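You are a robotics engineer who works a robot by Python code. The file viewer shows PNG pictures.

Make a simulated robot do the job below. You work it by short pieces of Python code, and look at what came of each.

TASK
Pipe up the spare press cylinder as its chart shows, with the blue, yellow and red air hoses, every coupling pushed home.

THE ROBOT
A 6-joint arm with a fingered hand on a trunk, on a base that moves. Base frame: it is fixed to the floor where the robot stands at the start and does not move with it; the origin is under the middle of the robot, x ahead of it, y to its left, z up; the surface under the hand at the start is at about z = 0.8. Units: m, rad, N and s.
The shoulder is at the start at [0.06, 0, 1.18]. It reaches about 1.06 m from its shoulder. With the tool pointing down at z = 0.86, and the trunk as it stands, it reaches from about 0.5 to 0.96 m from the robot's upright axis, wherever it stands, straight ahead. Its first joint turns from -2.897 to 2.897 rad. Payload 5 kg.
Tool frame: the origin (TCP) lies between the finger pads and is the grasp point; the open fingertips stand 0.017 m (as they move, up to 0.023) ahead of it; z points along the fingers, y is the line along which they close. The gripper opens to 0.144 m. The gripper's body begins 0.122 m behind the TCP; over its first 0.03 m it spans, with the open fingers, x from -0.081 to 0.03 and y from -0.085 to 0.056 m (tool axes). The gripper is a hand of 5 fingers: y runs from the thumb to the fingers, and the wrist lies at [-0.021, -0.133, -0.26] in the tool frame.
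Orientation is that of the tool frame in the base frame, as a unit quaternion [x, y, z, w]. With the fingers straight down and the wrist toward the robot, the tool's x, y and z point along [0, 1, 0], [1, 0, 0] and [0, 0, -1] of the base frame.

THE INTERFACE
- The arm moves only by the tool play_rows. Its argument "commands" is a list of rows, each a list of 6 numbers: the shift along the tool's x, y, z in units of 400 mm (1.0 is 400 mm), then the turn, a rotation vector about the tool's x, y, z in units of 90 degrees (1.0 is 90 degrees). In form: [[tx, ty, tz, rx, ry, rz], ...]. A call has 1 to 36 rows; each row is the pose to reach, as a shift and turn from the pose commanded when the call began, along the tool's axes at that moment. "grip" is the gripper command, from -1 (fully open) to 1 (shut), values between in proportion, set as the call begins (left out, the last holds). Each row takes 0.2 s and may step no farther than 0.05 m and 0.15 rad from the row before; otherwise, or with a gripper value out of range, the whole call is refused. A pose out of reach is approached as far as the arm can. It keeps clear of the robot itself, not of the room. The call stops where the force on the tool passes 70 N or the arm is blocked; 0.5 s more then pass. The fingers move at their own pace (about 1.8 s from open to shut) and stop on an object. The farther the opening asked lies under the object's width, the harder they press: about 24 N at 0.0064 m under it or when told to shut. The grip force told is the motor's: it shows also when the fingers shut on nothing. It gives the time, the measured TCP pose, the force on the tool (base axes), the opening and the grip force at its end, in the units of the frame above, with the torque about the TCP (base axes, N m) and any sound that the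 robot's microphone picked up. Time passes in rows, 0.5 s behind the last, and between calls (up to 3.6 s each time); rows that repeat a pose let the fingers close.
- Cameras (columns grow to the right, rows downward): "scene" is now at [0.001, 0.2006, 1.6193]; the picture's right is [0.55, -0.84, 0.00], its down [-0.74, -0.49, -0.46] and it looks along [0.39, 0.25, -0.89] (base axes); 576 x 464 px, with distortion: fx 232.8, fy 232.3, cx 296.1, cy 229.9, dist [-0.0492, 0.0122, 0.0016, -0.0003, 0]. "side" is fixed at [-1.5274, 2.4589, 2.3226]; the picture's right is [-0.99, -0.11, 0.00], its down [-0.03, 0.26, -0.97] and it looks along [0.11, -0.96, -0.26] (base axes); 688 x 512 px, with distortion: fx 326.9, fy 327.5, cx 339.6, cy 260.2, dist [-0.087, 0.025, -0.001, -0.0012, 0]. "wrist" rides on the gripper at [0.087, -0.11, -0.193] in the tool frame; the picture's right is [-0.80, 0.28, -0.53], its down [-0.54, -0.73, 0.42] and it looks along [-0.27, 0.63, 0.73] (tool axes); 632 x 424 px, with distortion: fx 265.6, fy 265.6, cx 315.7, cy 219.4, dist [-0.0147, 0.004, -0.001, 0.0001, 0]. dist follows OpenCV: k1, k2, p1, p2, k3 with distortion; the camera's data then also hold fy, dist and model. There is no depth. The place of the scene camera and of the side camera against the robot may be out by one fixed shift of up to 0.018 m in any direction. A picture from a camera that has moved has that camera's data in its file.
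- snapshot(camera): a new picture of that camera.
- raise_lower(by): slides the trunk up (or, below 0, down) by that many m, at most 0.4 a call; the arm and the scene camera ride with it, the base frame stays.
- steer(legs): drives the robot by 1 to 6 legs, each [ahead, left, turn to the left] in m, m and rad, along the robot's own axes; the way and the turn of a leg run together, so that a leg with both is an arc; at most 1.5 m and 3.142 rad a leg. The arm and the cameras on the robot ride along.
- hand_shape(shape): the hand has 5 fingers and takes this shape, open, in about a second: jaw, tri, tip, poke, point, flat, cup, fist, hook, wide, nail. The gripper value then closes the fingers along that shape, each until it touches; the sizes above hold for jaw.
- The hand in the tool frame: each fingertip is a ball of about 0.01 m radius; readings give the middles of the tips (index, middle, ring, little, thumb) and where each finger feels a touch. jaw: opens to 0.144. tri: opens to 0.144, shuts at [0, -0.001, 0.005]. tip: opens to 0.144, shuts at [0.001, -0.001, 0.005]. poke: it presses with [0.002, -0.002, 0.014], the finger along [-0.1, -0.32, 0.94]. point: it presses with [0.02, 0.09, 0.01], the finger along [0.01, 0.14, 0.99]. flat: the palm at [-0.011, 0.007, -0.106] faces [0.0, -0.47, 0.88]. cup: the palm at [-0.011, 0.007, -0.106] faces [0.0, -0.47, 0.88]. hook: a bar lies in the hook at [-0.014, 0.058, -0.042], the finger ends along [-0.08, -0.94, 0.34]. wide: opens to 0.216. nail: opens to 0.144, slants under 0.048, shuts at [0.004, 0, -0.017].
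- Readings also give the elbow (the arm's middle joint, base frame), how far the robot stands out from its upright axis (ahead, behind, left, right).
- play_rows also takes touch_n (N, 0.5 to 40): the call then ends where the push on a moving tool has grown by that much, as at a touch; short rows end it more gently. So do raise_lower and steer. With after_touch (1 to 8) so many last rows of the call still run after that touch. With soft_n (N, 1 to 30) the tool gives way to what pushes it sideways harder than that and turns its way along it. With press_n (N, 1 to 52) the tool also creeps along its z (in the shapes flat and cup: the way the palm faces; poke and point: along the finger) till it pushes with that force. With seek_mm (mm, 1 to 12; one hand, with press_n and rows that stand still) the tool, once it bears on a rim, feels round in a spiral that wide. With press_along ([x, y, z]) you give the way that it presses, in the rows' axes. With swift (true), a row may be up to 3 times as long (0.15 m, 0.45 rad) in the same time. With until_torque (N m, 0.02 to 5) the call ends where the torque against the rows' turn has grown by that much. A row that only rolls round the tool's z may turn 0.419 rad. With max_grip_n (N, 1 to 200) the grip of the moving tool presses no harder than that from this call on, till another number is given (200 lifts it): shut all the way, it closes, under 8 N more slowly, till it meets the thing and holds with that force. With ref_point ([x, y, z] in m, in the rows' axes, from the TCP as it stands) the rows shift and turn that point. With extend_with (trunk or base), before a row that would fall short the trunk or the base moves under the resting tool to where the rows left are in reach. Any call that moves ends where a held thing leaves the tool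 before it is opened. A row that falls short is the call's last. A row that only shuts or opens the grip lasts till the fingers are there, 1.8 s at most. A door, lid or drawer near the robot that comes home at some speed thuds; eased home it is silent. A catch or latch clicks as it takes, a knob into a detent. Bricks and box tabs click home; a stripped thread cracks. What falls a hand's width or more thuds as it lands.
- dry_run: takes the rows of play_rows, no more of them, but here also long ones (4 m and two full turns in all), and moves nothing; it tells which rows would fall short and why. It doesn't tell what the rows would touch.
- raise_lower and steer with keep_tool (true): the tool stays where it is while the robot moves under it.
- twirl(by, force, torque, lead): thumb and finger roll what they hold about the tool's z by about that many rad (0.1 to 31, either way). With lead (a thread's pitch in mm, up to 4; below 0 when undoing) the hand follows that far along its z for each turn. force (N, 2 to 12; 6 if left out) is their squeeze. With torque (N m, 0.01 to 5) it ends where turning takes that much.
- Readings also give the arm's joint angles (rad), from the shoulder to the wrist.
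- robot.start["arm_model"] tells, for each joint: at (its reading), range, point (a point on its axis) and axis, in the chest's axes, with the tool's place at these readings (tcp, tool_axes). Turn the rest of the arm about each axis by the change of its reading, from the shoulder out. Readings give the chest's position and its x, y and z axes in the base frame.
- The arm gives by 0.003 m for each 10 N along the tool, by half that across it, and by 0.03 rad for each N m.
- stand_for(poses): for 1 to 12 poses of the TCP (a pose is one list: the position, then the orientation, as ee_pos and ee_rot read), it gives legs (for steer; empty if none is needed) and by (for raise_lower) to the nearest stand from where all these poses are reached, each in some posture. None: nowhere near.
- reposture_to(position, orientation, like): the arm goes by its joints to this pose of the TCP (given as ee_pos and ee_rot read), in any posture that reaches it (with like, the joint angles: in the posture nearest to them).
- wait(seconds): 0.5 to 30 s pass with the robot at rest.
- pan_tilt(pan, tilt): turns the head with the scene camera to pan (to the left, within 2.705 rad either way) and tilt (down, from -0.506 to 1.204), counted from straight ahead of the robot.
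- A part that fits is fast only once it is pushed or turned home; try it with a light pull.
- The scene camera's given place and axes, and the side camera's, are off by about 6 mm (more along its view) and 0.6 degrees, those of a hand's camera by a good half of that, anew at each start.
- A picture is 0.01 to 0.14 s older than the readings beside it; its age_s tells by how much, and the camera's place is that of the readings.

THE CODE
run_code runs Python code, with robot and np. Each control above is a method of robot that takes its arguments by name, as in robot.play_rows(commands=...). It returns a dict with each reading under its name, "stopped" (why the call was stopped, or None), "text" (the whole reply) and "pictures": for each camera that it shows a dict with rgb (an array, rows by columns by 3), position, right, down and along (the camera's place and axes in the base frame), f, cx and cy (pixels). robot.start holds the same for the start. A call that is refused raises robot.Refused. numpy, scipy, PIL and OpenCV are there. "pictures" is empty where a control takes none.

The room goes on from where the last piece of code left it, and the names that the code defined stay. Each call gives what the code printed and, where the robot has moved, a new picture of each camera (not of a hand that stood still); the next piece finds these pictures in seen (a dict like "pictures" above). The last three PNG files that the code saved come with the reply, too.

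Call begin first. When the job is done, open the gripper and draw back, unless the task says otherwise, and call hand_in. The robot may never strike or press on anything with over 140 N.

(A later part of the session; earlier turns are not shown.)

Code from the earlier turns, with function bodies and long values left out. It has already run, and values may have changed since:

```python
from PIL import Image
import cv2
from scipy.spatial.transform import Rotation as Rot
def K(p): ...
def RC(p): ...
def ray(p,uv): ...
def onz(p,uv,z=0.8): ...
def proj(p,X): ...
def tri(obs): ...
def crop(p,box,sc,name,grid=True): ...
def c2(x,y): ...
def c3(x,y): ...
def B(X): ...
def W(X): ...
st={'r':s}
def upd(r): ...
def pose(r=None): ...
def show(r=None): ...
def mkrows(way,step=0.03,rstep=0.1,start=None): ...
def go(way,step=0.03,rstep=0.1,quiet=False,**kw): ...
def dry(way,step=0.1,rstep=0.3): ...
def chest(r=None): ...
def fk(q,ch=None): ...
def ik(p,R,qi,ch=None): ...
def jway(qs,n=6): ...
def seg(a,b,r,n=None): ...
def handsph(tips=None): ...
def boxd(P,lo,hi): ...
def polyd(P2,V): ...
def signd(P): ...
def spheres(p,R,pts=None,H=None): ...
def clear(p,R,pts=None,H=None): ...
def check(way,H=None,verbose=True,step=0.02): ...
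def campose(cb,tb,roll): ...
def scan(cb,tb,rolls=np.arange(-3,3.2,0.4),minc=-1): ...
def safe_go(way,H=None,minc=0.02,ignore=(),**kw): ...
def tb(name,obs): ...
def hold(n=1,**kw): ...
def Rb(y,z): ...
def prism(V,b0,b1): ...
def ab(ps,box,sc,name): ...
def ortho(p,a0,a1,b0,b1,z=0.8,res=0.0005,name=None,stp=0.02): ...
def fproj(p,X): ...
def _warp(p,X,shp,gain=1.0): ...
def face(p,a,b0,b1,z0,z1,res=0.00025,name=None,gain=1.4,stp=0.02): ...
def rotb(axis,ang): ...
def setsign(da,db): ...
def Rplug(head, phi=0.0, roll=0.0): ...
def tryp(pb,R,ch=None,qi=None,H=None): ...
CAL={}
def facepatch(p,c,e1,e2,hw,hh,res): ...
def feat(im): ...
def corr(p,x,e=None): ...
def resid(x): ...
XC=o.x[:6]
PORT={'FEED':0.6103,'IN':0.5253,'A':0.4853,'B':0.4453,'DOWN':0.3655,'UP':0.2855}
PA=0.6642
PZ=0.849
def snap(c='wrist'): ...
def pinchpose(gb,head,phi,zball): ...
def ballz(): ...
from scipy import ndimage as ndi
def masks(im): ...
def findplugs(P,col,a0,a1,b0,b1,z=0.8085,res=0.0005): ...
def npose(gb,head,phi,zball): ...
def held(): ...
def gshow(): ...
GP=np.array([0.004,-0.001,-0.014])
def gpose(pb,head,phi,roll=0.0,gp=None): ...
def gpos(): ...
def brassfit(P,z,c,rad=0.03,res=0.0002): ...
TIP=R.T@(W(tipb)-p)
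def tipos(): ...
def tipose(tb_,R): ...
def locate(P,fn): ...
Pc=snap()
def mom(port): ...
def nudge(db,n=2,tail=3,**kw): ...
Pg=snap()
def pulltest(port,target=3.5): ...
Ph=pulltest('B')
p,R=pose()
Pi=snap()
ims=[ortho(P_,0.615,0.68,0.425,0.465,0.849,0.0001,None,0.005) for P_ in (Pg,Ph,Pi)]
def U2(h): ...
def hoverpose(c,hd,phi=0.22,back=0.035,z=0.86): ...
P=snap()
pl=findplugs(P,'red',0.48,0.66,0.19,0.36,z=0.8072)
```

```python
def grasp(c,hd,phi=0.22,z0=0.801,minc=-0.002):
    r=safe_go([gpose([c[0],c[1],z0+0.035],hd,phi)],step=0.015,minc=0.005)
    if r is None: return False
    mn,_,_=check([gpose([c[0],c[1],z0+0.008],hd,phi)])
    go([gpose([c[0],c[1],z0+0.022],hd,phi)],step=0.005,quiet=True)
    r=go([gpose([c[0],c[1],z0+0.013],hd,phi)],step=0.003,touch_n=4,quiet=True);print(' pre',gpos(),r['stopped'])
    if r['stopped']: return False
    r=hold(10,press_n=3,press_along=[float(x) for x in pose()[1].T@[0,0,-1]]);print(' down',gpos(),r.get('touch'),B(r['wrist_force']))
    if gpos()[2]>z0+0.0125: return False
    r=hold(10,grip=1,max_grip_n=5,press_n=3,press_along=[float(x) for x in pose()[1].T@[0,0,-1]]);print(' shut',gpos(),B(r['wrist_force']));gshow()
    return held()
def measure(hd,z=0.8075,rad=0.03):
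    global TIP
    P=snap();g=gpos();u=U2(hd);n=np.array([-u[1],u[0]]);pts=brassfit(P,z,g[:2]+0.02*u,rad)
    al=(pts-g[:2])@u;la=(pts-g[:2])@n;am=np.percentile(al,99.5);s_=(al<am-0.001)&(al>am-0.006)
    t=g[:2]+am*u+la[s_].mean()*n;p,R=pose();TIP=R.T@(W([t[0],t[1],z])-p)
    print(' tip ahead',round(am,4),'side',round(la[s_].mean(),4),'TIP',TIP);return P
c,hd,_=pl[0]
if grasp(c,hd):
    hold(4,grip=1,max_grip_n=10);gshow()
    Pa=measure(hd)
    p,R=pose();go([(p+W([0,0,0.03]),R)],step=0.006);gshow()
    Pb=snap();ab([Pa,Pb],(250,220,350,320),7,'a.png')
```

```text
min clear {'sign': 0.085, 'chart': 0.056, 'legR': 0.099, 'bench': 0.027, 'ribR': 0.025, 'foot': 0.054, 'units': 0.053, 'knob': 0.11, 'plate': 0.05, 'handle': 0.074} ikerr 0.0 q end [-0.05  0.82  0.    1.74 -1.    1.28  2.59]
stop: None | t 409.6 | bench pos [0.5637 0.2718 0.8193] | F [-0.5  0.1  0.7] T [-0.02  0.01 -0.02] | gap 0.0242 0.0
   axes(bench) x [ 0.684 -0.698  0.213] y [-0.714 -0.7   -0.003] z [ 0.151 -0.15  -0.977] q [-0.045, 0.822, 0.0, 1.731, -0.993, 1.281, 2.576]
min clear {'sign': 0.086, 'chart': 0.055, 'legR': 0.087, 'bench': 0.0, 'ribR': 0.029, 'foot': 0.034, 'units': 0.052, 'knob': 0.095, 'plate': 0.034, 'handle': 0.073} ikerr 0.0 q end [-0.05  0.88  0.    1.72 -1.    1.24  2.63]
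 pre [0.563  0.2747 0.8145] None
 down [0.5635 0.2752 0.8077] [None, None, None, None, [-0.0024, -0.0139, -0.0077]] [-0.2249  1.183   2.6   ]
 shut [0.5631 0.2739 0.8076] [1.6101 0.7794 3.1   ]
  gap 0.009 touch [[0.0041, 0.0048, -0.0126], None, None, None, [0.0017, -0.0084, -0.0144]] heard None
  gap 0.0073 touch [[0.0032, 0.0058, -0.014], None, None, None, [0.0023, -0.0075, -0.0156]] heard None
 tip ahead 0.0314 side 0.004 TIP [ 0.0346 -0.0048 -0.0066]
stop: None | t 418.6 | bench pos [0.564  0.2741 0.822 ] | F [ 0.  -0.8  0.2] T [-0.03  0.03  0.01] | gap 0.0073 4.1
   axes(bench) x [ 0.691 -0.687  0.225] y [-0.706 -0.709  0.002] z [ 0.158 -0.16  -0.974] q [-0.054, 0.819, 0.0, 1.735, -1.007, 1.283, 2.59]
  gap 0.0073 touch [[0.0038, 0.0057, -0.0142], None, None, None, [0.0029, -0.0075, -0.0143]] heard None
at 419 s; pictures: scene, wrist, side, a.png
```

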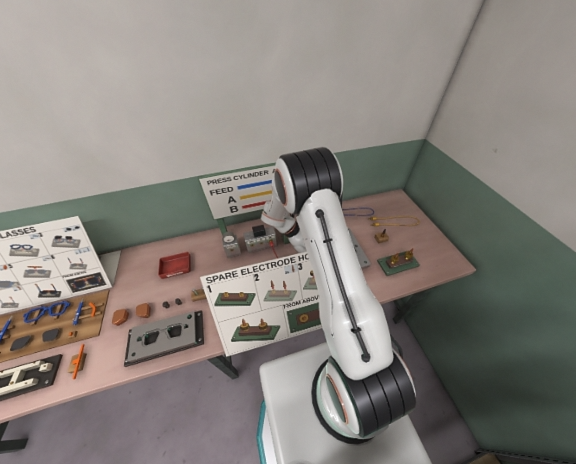

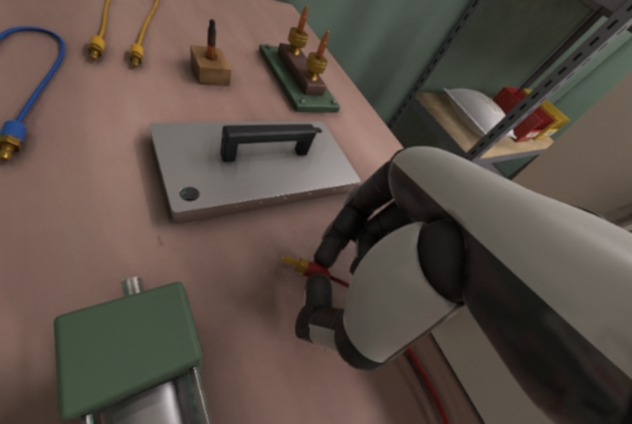

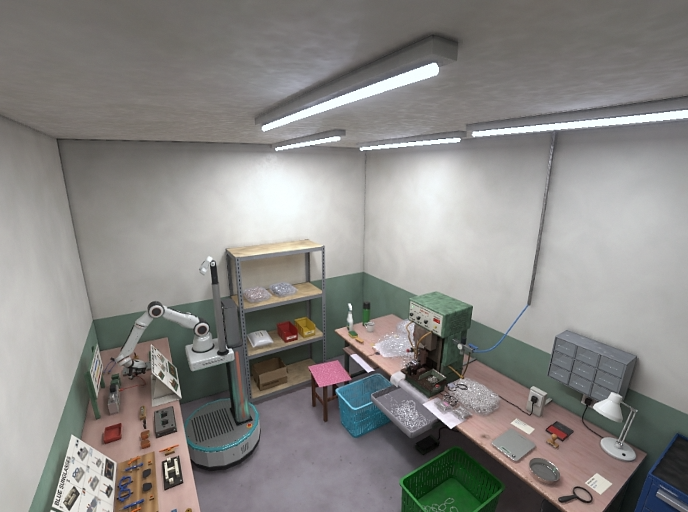

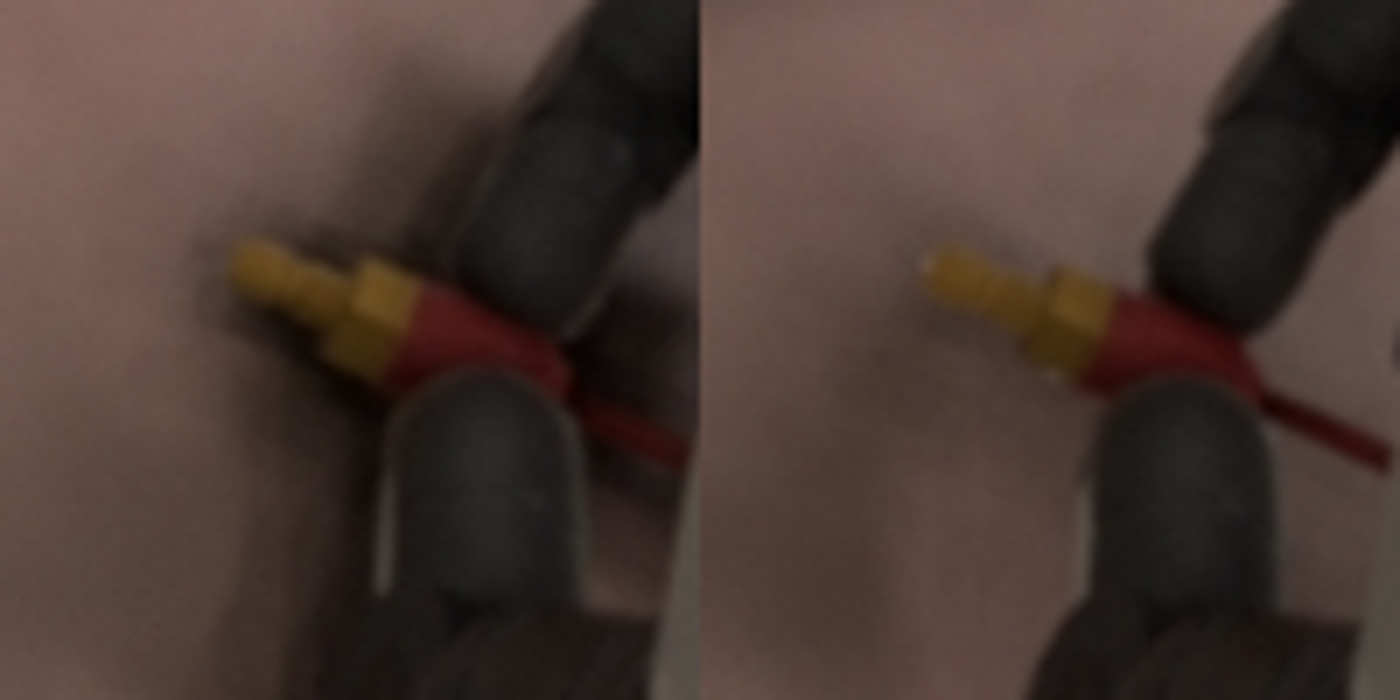

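```python
def inhand(P,phi=0.22,dz=-0.0006,show_=None):
    p,R=P['pose'];ex=np.array([np.cos(phi),0,np.sin(phi)]);ey=np.array([0,-1.,0]);up=np.array([np.sin(phi),0,-np.cos(phi)])
    res=0.0001;xs=np.arange(0.045,-0.025,-res);ys=np.arange(0.02,-0.02,-res);Xg,Yg=np.meshgrid(xs,ys,indexing='ij')
    o=GP+dz*up
    im=np.array(_warp(P,p+(o+Xg.reshape(-1,1)*ex+Yg.reshape(-1,1)*ey)@R.T,Xg.shape))
    f=cv2.GaussianBlur(im.astype(np.float32),(0,0),3)+1
    sat=(f[...,1]-f[...,2])/f[...,1]
    roi=(Xg>0.019)&(abs(Yg)<0.012);hi=np.percentile(sat[roi],96);lo=np.percentile(sat[roi],30)
    m=(sat>(hi+lo)/2)&roi;L,n=ndi.label(m);m=L==(1+np.argmax(ndi.sum(m,L,range(1,n+1))))
    am=np.percentile(Xg[m],99.7);s_=m&(Xg<am-0.0015)&(Xg>am-0.0065);side=Yg[s_].mean();wd=s_.sum()*res*res/0.005
    tip=o+am*ex+side*ey
    v=np.clip(im*1.5,0,255).astype(np.uint8);v[ndi.binary_dilation(m)&~m]=(0,255,255);v[:,200]=(255,255,255);v[450,:]=(255,255,255)
    print(' tip ahead',round(am,4),'side',round(side,4),'width',round(wd,4),'TIP',tip)
    return tip,v
o_=[inhand(P_) for P_ in (Pa,Pb)]
Image.fromarray(np.concatenate([v for _,v in o_],1)).save('a.png')
```

```text
tip ahead 0.0319 side 0.0038 width 0.0075 TIP [ 0.035  -0.0048 -0.0065]
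 tip ahead 0.031 side -0.0004 width 0.0068 TIP [ 0.0341 -0.0006 -0.0066]
at 419 s; pictures: a.png
```

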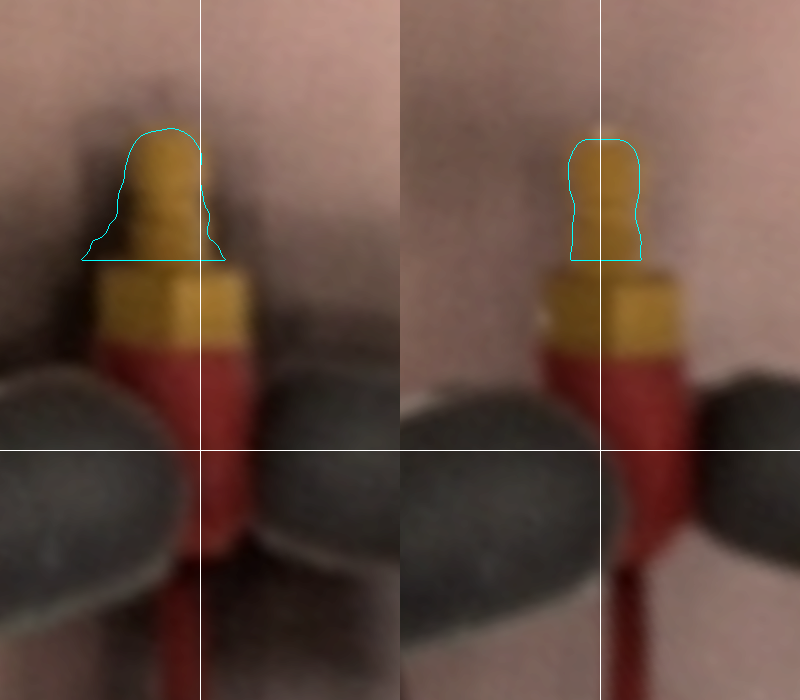

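```python
rr=robot.snapshot(camera='wrist');print([k for k in rr if k!='pictures'])
cts=[];crs=[]
for k,P_ in CAL.items():
    p_,R_=P_['pose'];Q=corr(P_,XC);cts.append(R_.T@(Q['position']-p_));crs.append(R_.T@RC(Q))
print(np.array(cts))
if 'ee_pos' in rr:
    p_,R_=pose(rr);Q=corr(rr['pictures']['wrist'],XC);print('own',R_.T@(Q['position']-p_),p_-pose()[0])
CTt=np.median(cts,0);CRt=Rot.from_matrix(np.array(crs)).mean().as_matrix();print(CTt,[np.round(Rot.from_matrix(CRt.T@c_).as_rotvec(),4) for c_ in crs])
def toolcam(P):
    Q=dict(P);Q['position']=CTt;Q['right'],Q['down'],Q['along']=CRt.T;Q['pose']=(np.zeros(3),np.eye(3));return Q
_inhand=inhand
def inhand(P,phi=0.22,dz=-0.0006):
    Q=toolcam(P)
    # _warp expects base-frame points: the tool frame stands in for it here
    return _inhand(Q,phi,dz)
o_=[inhand(P_) for P_ in (Pa,Pb,Pc)]
Image.fromarray(np.concatenate([v for _,v in o_],1)).save('a.png')
```

```text
['stopped', 'text', 'taken']
[[ 0.0887 -0.1098 -0.1912]
 [ 0.0887 -0.1091 -0.1908]
 [ 0.0884 -0.11   -0.1902]
 [ 0.0887 -0.1083 -0.1901]
 [ 0.0873 -0.1081 -0.1925]
 [ 0.0882 -0.1091 -0.1911]]
[ 0.0885 -0.1091 -0.1909] [array([-0.0009, -0.0008,  0.0011]), array([0.0004, 0.0022, 0.0019]), array([-0.0024, -0.0016,  0.0001]), array([ 0.    ,  0.0005, -0.0017]), array([0.0008, 0.0021, 0.0012]), array([ 0.0021, -0.0024, -0.0025])]
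 tip ahead 0.0326 side 0.0028 width 0.0075 TIP [ 0.0357 -0.0038 -0.0063]
 tip ahead 0.0325 side 0.0034 width 0.0067 TIP [ 0.0356 -0.0044 -0.0063]
 tip ahead 0.0234 side 0.0022 width 0.0055 TIP [ 0.0267 -0.0032 -0.0083]
at 419 s; pictures: a.png
```

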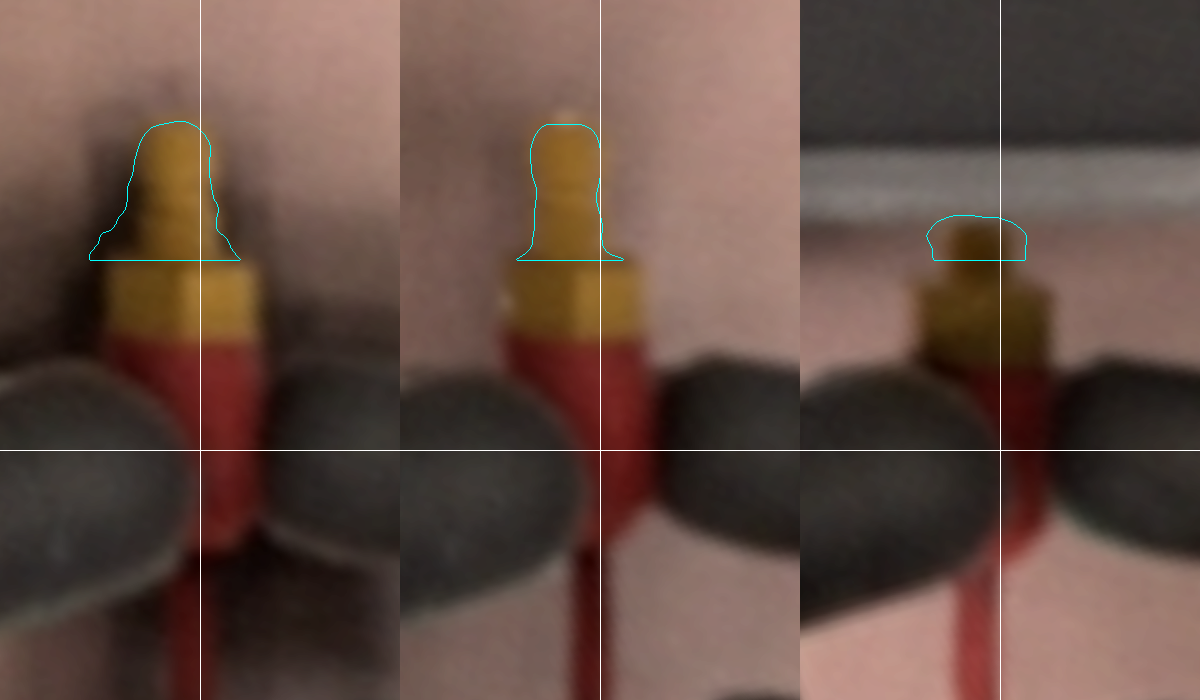

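```python
SB=0.0017   # sideways bias of the in-hand measure, from the first coupling
def settip(P,phi=0.22,dz=-0.0006):
    global TIP
    t,v=inhand(P,phi,dz);TIP=t+np.array([0,SB,0]);return v
for f in (8,14):
    r=hold(5,grip=1,max_grip_n=f);print(r['finger_force']);gshow()
v1=settip(snap())
RI=Rplug(0,0.22)
if held():
    safe_go([gpose([0.58,0.31,0.85],-0.4,0.22),tipose([PA-0.014,PORT['DOWN'],PZ],RI)],step=0.007,rstep=0.05,minc=0.005);gshow()
    Pb=snap();v2=settip(Pb);print(tipos())
    Image.fromarray(np.concatenate([v1,v2],1)).save('a.png')
```

```text
3.7
  gap 0.0073 touch [[0.0039, 0.0051, -0.0139], None, None, None, [0.0027, -0.0079, -0.0152]] heard None
6.2
  gap 0.006 touch [[0.0046, 0.0054, -0.013], None, None, None, [0.0029, -0.0076, -0.0153]] heard None
 tip ahead 0.0329 side 0.003 width 0.0065 TIP [ 0.036  -0.004  -0.0062]
min clear {'sign': 0.054, 'chart': 0.055, 'legR': 0.105, 'bench': 0.028, 'ribR': 0.034, 'ribL': 0.109, 'foot': 0.062, 'units': 0.035, 'knob': 0.06, 'gauge': 0.128, 'plate': 0.056, 'handle': 0.083} ikerr 0.0 q end [-0.21  0.7   0.    1.93 -1.32  0.93  2.51]
stop: None | t 424.9 | bench pos [0.6148 0.3628 0.8357] | F [ 0.1  1.1 -0.4] T [0.04 0.04 0.02] | gap 0.006 6.3
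   axes(bench) x [ 0.976 -0.     0.218] y [-0.001 -1.     0.003] z [ 0.218 -0.003 -0.976] q [-0.211, 0.696, 0.0, 1.937, -1.318, 0.927, 2.506]
  gap 0.006 touch [[0.0036, 0.0053, -0.0125], None, None, None, [0.0034, -0.0066, -0.0153]] heard None
 tip ahead 0.0334 side 0.0028 width 0.0068 TIP [ 0.0365 -0.0038 -0.0061]
[0.6491 0.3649 0.8496]
at 425 s; pictures: scene, wrist, side, a.png
```

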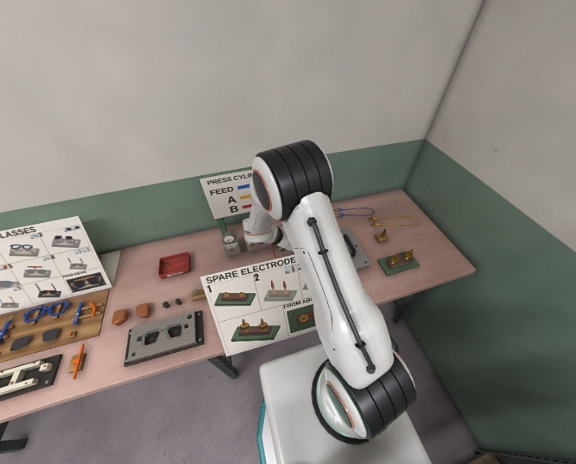

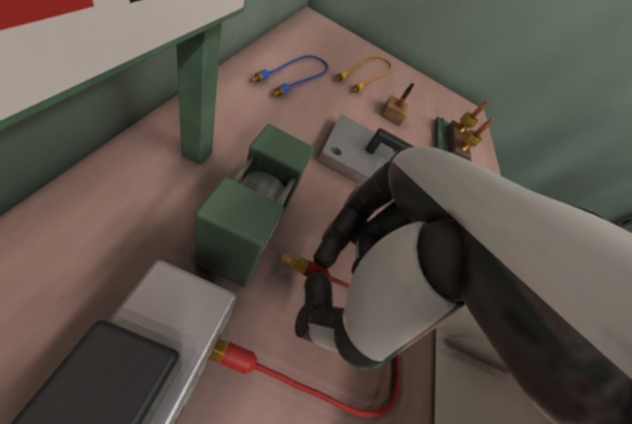

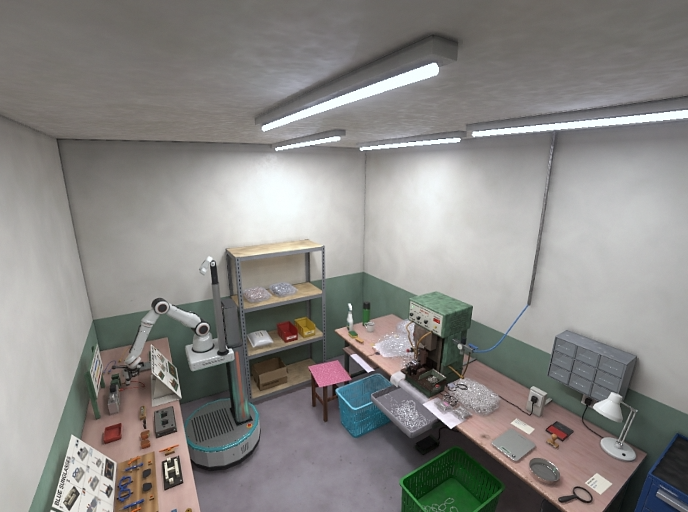

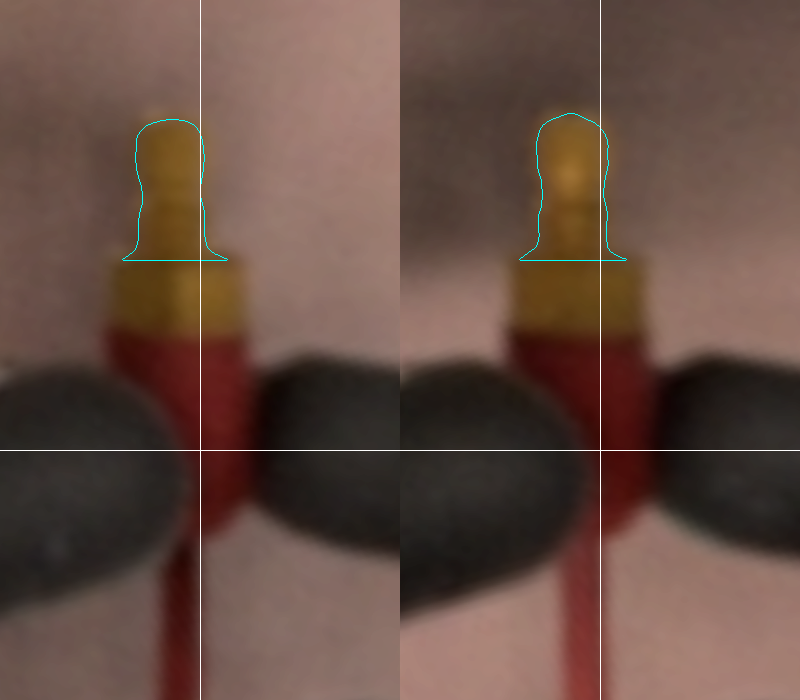

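```python
def approach(port,R,zoff=0.0):
    go([tipose([PA-0.005,PORT[port],PZ+zoff],R)],step=0.002,quiet=True);print('  at',tipos())
    p,R_=pose();e=np.array([0,PORT[port],PZ+zoff])-tipos();e[0]=0
    r=go([(p+W(0.5*e+[0.002,0,0]),R_),(p+W(0.5*e+[0.014,0,0]),R_)],step=0.0007,touch_n=4,quiet=True);mom(port);gshow()
    return tipos()[0]-PA
d=approach('DOWN',RI);print('depth',d)
if d>0.0035 and st['r']['finger_gap']>0.003:
    nudge([0.002,0,0]);mom('DOWN')
    r=hold(5,grip=1,max_grip_n=20);print(r['finger_force']);mom('DOWN');gshow()
Pc=snap();_,v3=inhand(Pc);Image.fromarray(np.concatenate([v2,v3],1)).save('a.png')
```

```text
at [0.6596 0.3665 0.8489]
  tip [0.6695 0.3644 0.8481] F [-2.3 -1.4  0.1] M [-0.007 -0.01   0.018] gap 0.0058 heard None stopped in row 18: the force on the tool changed by as much as was asked; the commanded pose now lies on the row's line, as far along as the tool got [ 0.0048  0.0122 -0.0162  0.0031 -0.0146 -0.0174]
  gap 0.0058 touch [[0.0043, 0.0062, -0.0138], None, None, None, [0.0037, -0.0071, -0.0156]] heard None
depth 0.0052965682931959135
  tip [0.6695 0.3651 0.8477] F [-4.9 -1.4  0.4] M [-0.02   0.01  -0.035] gap 0.0057 heard None None [ 0.0048  0.0122 -0.0162  0.0031 -0.0146 -0.0174]
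20.2
  tip [0.67   0.3647 0.8465] F [-7.1 -2.8 -1.1] M [ 0.004 -0.006 -0.019] gap 0.005 heard None None [ 0.0064  0.0125 -0.0145  0.003  -0.0144 -0.0186]
  gap 0.005 touch [[0.0065, 0.0054, -0.0137], None, None, None, [0.005, -0.006, -0.0154]] heard None
 tip ahead 0.0255 side 0.0018 width 0.0073 TIP [ 0.0288 -0.0028 -0.0078]
at 433 s; pictures: scene, wrist, side, a.png
```

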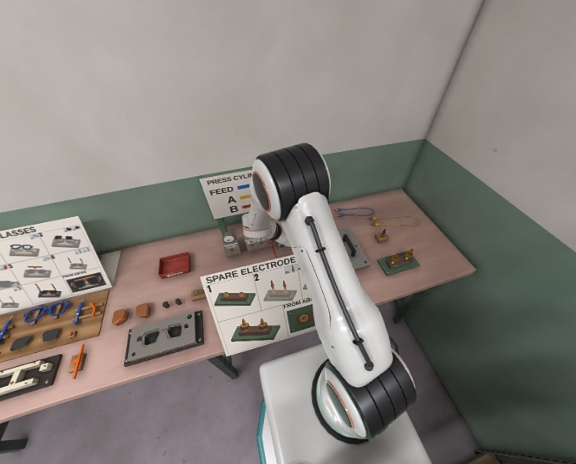

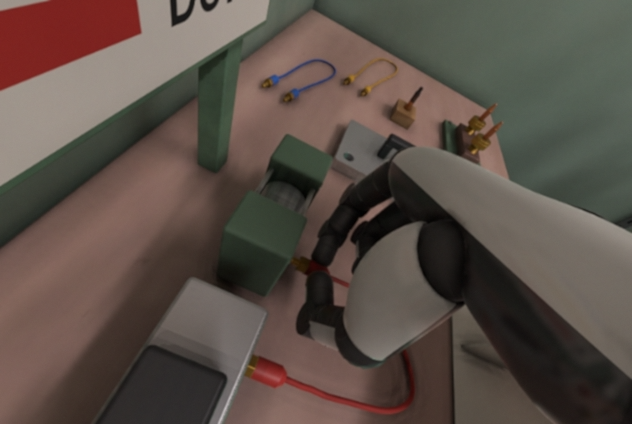

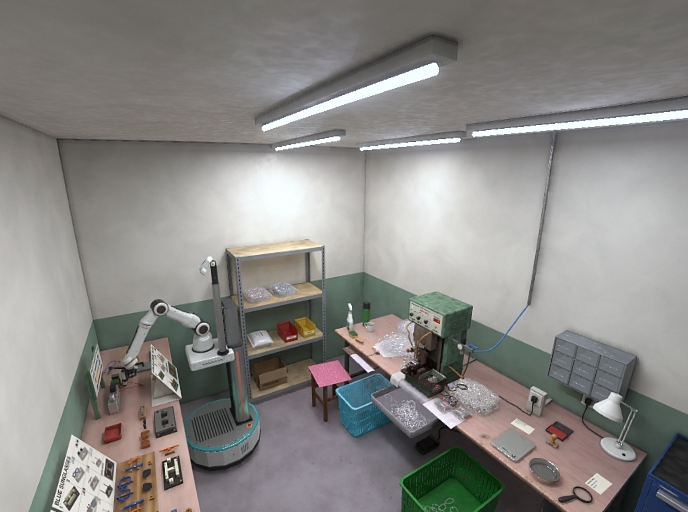

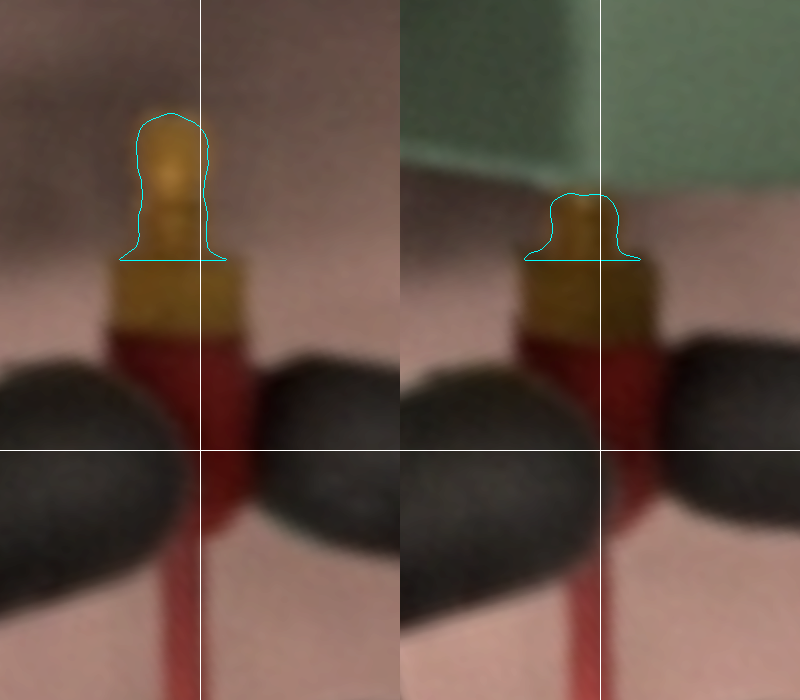

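```python
def pushhome(port,fmax=28,n=22):
    F,M=mom(port)
    for i in range(n):
        db=np.clip(-M[2]*0.012,-0.001,0.001);dz=np.clip(M[1]*0.012,-0.001,0.001)
        ok=abs(M[2])<0.06 and abs(M[1])<0.06
        da=(0.0018 if F[0]>-13 else 0.001) if ok else 0.0003
        r=nudge([da,db,dz]);F,M=mom(port)
        if r.get('heard'): return r['heard']
        if F[0]<-fmax or not held(): return None
h=pushhome('DOWN');print(h)
Pd=snap();ortho(Pd,0.615,0.68,PORT['DOWN']-0.02,PORT['DOWN']+0.02,0.849,0.0001,'a.png',0.005)
```

```text
tip [0.67   0.3647 0.8465] F [-7.1 -2.8 -1.1] M [ 0.004 -0.006 -0.019] gap 0.005 heard None None [ 0.0064  0.0125 -0.0145  0.003  -0.0144 -0.0186]
  tip [0.6692 0.3631 0.8479] F [-9.  -0.9 -0.2] M [ 0.034 -0.007 -0.03 ] gap 0.0045 heard None None [ 0.0064  0.0125 -0.0145  0.0029 -0.0141 -0.0182]
  tip [0.6696 0.3634 0.8484] F [-10.   -2.3  -0.1] M [-0.007 -0.004 -0.035] gap 0.0046 heard None None [ 0.0064  0.0125 -0.0145  0.0029 -0.0141 -0.0182]
  tip [0.6735 0.364  0.8489] F [-11.2  -1.5   1. ] M [ 0.004  0.027 -0.037] gap 0.0046 heard None None [ 0.0064  0.0125 -0.0145  0.0034 -0.0134 -0.0177]
  tip [0.6741 0.3638 0.849 ] F [-14.6   0.    3.1] M [ 0.007  0.102 -0.104] gap 0.0046 heard None None [ 0.0064  0.0125 -0.0145  0.0034 -0.0134 -0.0177]
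  tip [0.6722 0.3654 0.8489] F [-16.5  -2.4   1.8] M [-0.028  0.103 -0.021] gap 0.0046 heard None None [ 0.0085  0.0123 -0.0147  0.0034 -0.0134 -0.0177]
  tip [0.6752 0.3667 0.8503] F [-14.7  -2.6   0.8] M [ 0.033  0.032 -0.011] gap 0.0045 heard None None [ 0.0085  0.0123 -0.0147  0.0049 -0.0134 -0.0171]
  tip [0.6755 0.3666 0.8503] F [-15.3  -3.7   1.4] M [-0.017  0.044 -0.023] gap 0.0046 heard None None [ 0.0085  0.0123 -0.0147  0.0049 -0.0134 -0.0171]
  tip [0.6756 0.3663 0.8511] F [-15.2  -4.8   0.2] M [-0.025  0.046  0.004] gap 0.0042 heard None None [ 0.0085  0.0123 -0.0147  0.0049 -0.0134 -0.0171]
  tip [0.6749 0.3654 0.8507] F [-17.1  -3.6   0.2] M [0.015 0.029 0.027] gap 0.0042 heard None None [ 0.0085  0.0123 -0.0147  0.0049 -0.0134 -0.0171]
  tip [0.6781 0.3659 0.8507] F [-12.   -2.   -0.2] M [ 0.03   0.    -0.019] gap 0.0044 heard snap None [ 0.0085  0.0123 -0.0147  0.0049 -0.0134 -0.0171]
snap
at 444 s; pictures: scene, wrist, side, a.png
```

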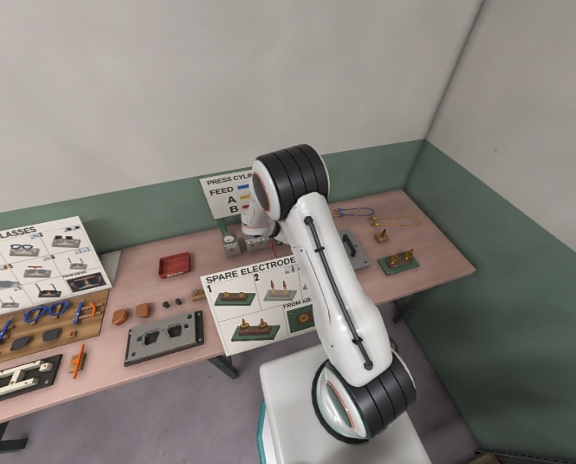

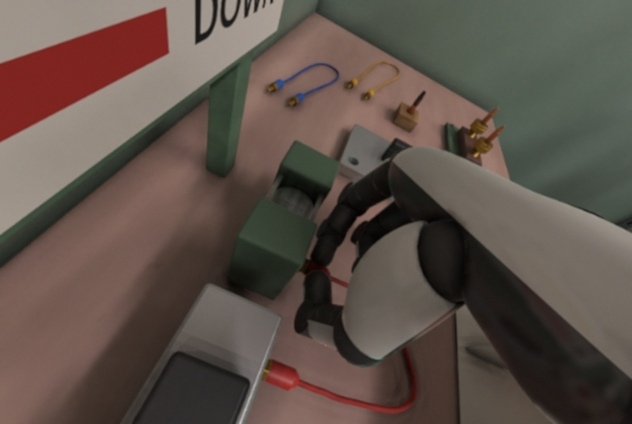

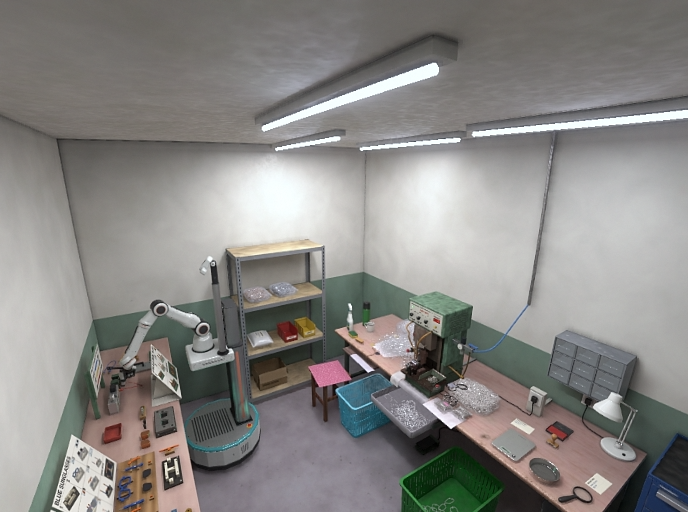

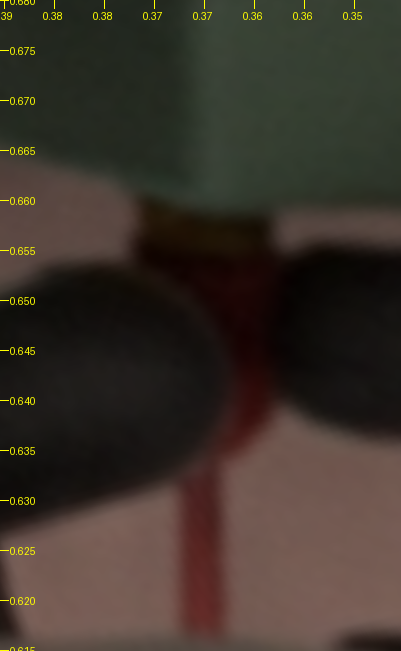

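```python
def release(port,g=0.68):
    r=hold(4,grip=g);gshow()
    p,R=pose()
    go([(p+W([-0.003,0,0.025]),R),(p+W([-0.04,0,0.05]),R)],step=0.006,touch_n=5)
    return snap()
Ph=pulltest('DOWN');Pi=release('DOWN')
ortho(Pi,0.60,0.68,0.34,0.47,0.849,0.00012,'a.png',0.01)
safe_go([gpose([0.60,0.30,0.98],0.1,0.15),gpose([0.62,0.10,1.0],0.6,0.1),gpose([0.64,-0.08,0.98],1.42,0.1)],step=0.03,rstep=0.1)
hold(4,grip=0.6);print(st['r']['finger_gap'])
safe_go([hoverpose((0.647,-0.075),1.42,0.15,0.03,0.875)],step=0.02,minc=0.012)
P=snap();ortho(P,0.60,0.72,-0.14,-0.02,0.8095,0.00013,'b.png',0.01)
```

```text
tip [0.6781 0.3659 0.8507] F [-12.   -2.   -0.2] M [ 0.03   0.    -0.019] gap 0.0044 heard snap None [ 0.0085  0.0123 -0.0147  0.0049 -0.0134 -0.0171]
  tip [0.6774 0.366  0.851 ] F [-7.2 -2.5 -0.4] M [-0.     0.016  0.012] gap 0.0042 heard None None [ 0.0085  0.0123 -0.0147  0.0049 -0.0134 -0.0171]
  tip [0.6774 0.3673 0.8525] F [-0.8 -2.8 -0.4] M [-0.023  0.006  0.02 ] gap 0.0037 heard None None [ 0.0085  0.0123 -0.0147  0.0051 -0.0144 -0.0179]
  tip [0.6779 0.3669 0.8534] F [ 3.2 -0.6  0.4] M [0.001 0.037 0.097] gap 0.0034 heard None None [ 0.0056  0.0107 -0.0162  0.0059 -0.015  -0.0176]
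  tip [0.6779 0.3668 0.8533] F [2.  0.3 0.4] M [-0.014  0.003  0.005] gap 0.0033 heard None None [ 0.0056  0.0107 -0.0162  0.0059 -0.015  -0.0176]
  gap 0.0226 touch None heard None
stop: None | t 453.7 | bench pos [0.6033 0.3639 0.8905] | F [-0.6 -0.4 -0.4] T [ 0.02 -0.05  0.  ] | gap 0.0226 0.0
   axes(bench) x [ 0.975 -0.001  0.221] y [-0.001 -1.    -0.001] z [ 0.221  0.    -0.975] q [-0.216, 0.552, 0.0, 2.004, -1.265, 0.976, 2.403]
min clear {'sign': 0.062, 'chart': 0.081, 'bench': 0.11, 'wall': 0.138, 'ribR': 0.075, 'ribL': 0.14, 'foot': 0.144, 'units': 0.059, 'knob': 0.087, 'handle': 0.124, 'block': 0.109} ikerr 0.0 q end [ 0.85  0.84  0.    1.23  0.51  0.85 -1.36]
stop: None | t 459.0 | bench pos [ 0.6412 -0.0813  0.9629] | F [ 0.2 -1.   0.1] T [-0.04  0.02  0.  ] | gap 0.0226 0.0
   axes(bench) x [0.149 0.984 0.102] y [ 0.989 -0.149 -0.004] z [ 0.011  0.101 -0.995] q [0.848, 0.84, 0.0, 1.236, 0.503, 0.852, -1.353]
0.0264
min clear {'bench': 0.065, 'wall': 0.134, 'block': 0.026, 'green': 0.143, 'nuts': 0.142} ikerr 0.0 q end [ 0.88  1.08  0.    1.07  0.6   0.85 -1.46]
stop: None | t 462.0 | bench pos [ 0.6426 -0.107   0.8607] | F [ 0.6 -0.1  0.1] T [ 0.02 -0.01 -0.01] | gap 0.0264 0.1
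   axes(bench) x [0.15  0.977 0.15 ] y [ 0.988 -0.151 -0.001] z [ 0.022  0.148 -0.989] q [0.883, 1.087, 0.0, 1.061, 0.592, 0.855, -1.452]
at 462 s; pictures: scene, wrist, side, a.png, b.png
```

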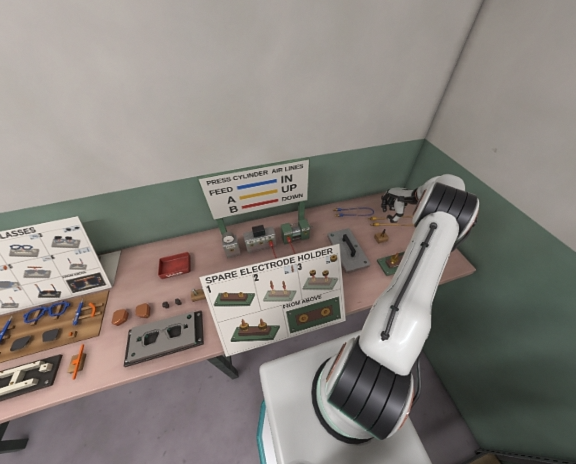

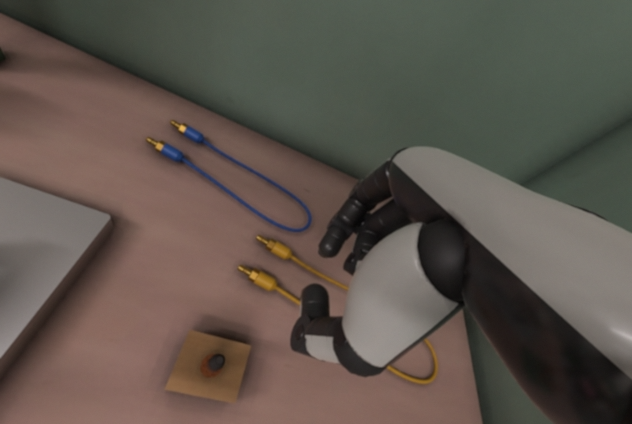

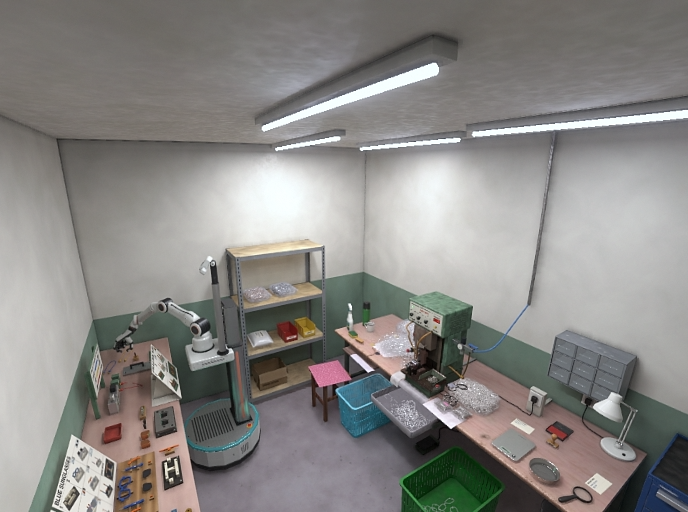

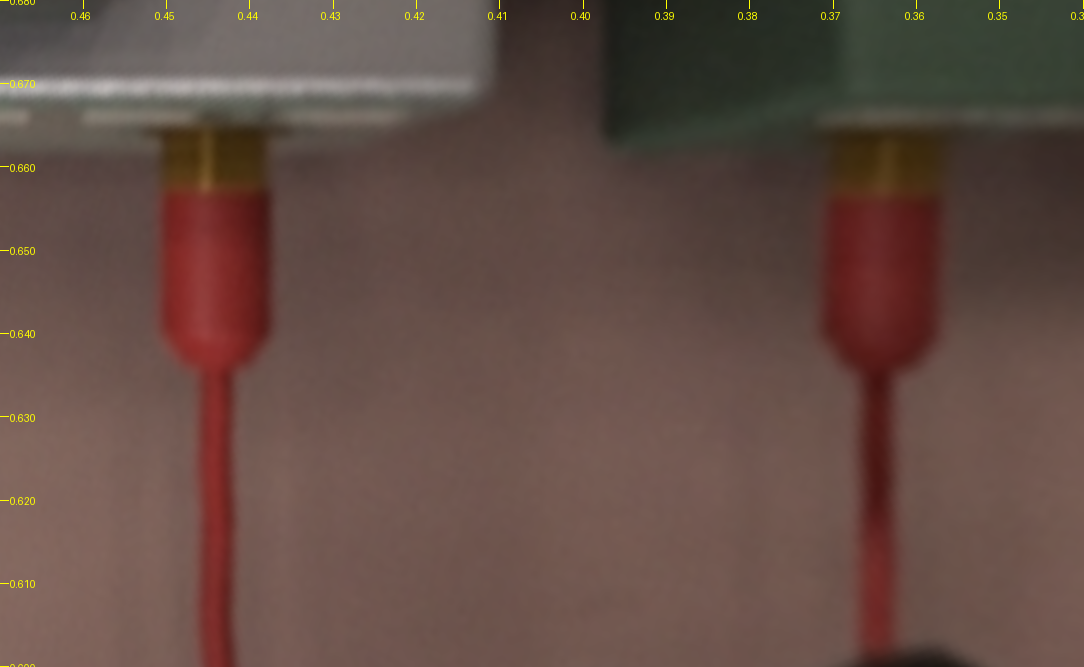

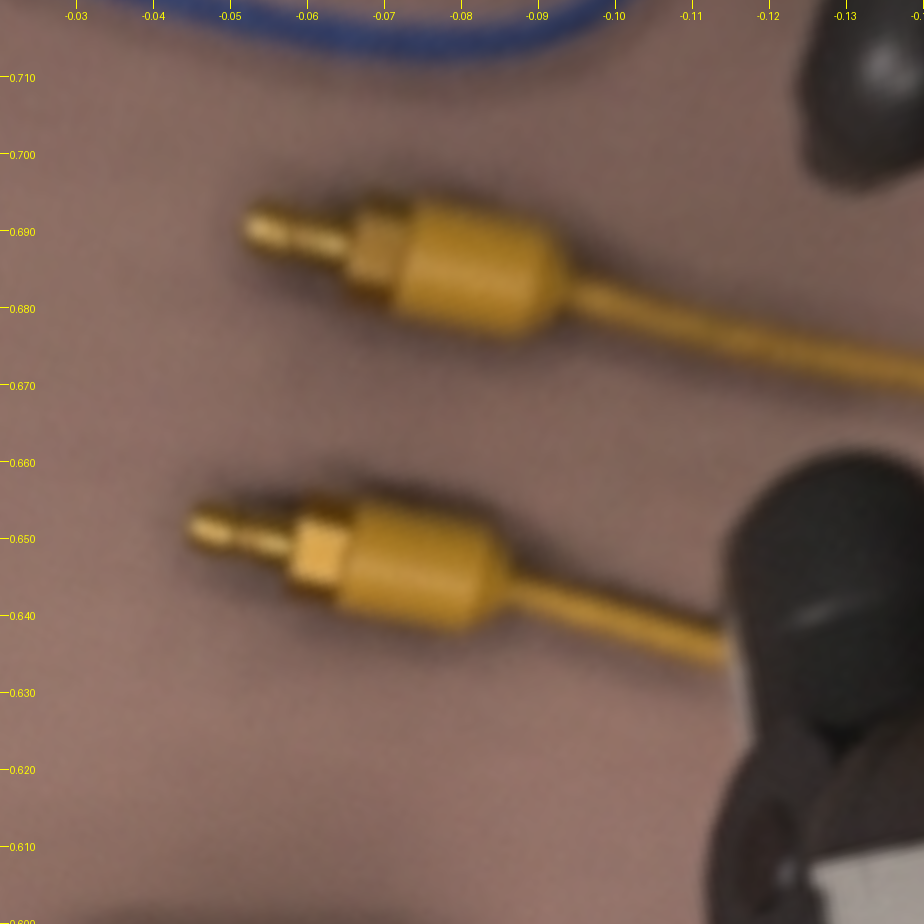

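```python
Q=toolcam(P);print(st['r']['fingertips'])
tt=np.array(st['r']['fingertips'][4]);ti=np.array(st['r']['fingertips'][0]);print(proj(Q,tt),proj(Q,ti))
crop(P,(280,170,400,380),6,'a.png')
for uv in [(306,333),(310,328)]:
    d=ray(Q,uv);ts=np.arange(0.16,0.23,0.005);X=CTt+ts[:,None]*d
    print(uv);print(np.c_[X,np.linalg.norm(X-tt,axis=1)].round(4))
S=snap('scene');crop(S,(370,175,430,235),14,'b.png')
for n,uv in dict(c1=(196.5,331),c2=(251,344.5),c3=(237,403),c4=(166,389),el=(218,361)).items(): print(n,B(onz(P,uv,0.82)))
```

```text
[[0.0042, 0.025, -0.0154], [-0.0125, -0.0046, -0.0677], [-0.0351, -0.0096, -0.0778], [-0.0508, -0.0113, -0.0875], [0.0033, -0.0243, -0.0173]]
[314.6828 295.5033] [328.8062 245.229 ]
(306, 333)
[[ 0.0193 -0.0642 -0.0538  0.0564]
 [ 0.0171 -0.0628 -0.0495  0.0521]
 [ 0.0149 -0.0614 -0.0453  0.0479]
 [ 0.0128 -0.06   -0.041   0.0439]
 [ 0.0106 -0.0586 -0.0367  0.0401]
 [ 0.0085 -0.0572 -0.0324  0.0366]
 [ 0.0063 -0.0558 -0.0281  0.0335]
 [ 0.0041 -0.0544 -0.0238  0.0308]
 [ 0.002  -0.053  -0.0196  0.0288]
 [-0.0002 -0.0516 -0.0153  0.0276]
 [-0.0024 -0.0502 -0.011   0.0273]
 [-0.0045 -0.0488 -0.0067  0.0278]
 [-0.0067 -0.0474 -0.0024  0.0292]
 [-0.0089 -0.046   0.0019  0.0314]
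 [-0.011  -0.0446  0.0061  0.0342]]
(310, 328)
[[ 0.0185 -0.0612 -0.0552  0.0551]
 [ 0.0163 -0.0597 -0.051   0.0506]
 [ 0.0142 -0.0582 -0.0467  0.0462]
 [ 0.012  -0.0567 -0.0425  0.042 ]
 [ 0.0098 -0.0553 -0.0383  0.0379]
 [ 0.0076 -0.0538 -0.034   0.0341]
 [ 0.0054 -0.0523 -0.0298  0.0307]
 [ 0.0032 -0.0508 -0.0255  0.0277]
 [ 0.001  -0.0493 -0.0213  0.0254]
 [-0.0012 -0.0478 -0.0171  0.0239]
 [-0.0033 -0.0463 -0.0128  0.0234]
 [-0.0055 -0.0448 -0.0086  0.0239]
 [-0.0077 -0.0433 -0.0043  0.0255]
 [-0.0099 -0.0418 -0.0001  0.0279]
 [-0.0121 -0.0403  0.0041  0.0309]]
c1 [ 0.5852 -0.0311  0.82  ]
c2 [ 0.5856 -0.0761  0.82  ]
c3 [ 0.5447 -0.0777  0.82  ]
c4 [ 0.5446 -0.0265  0.82  ]
el [ 0.5685 -0.0546  0.82  ]
at 462 s; pictures: a.png, b.png
```

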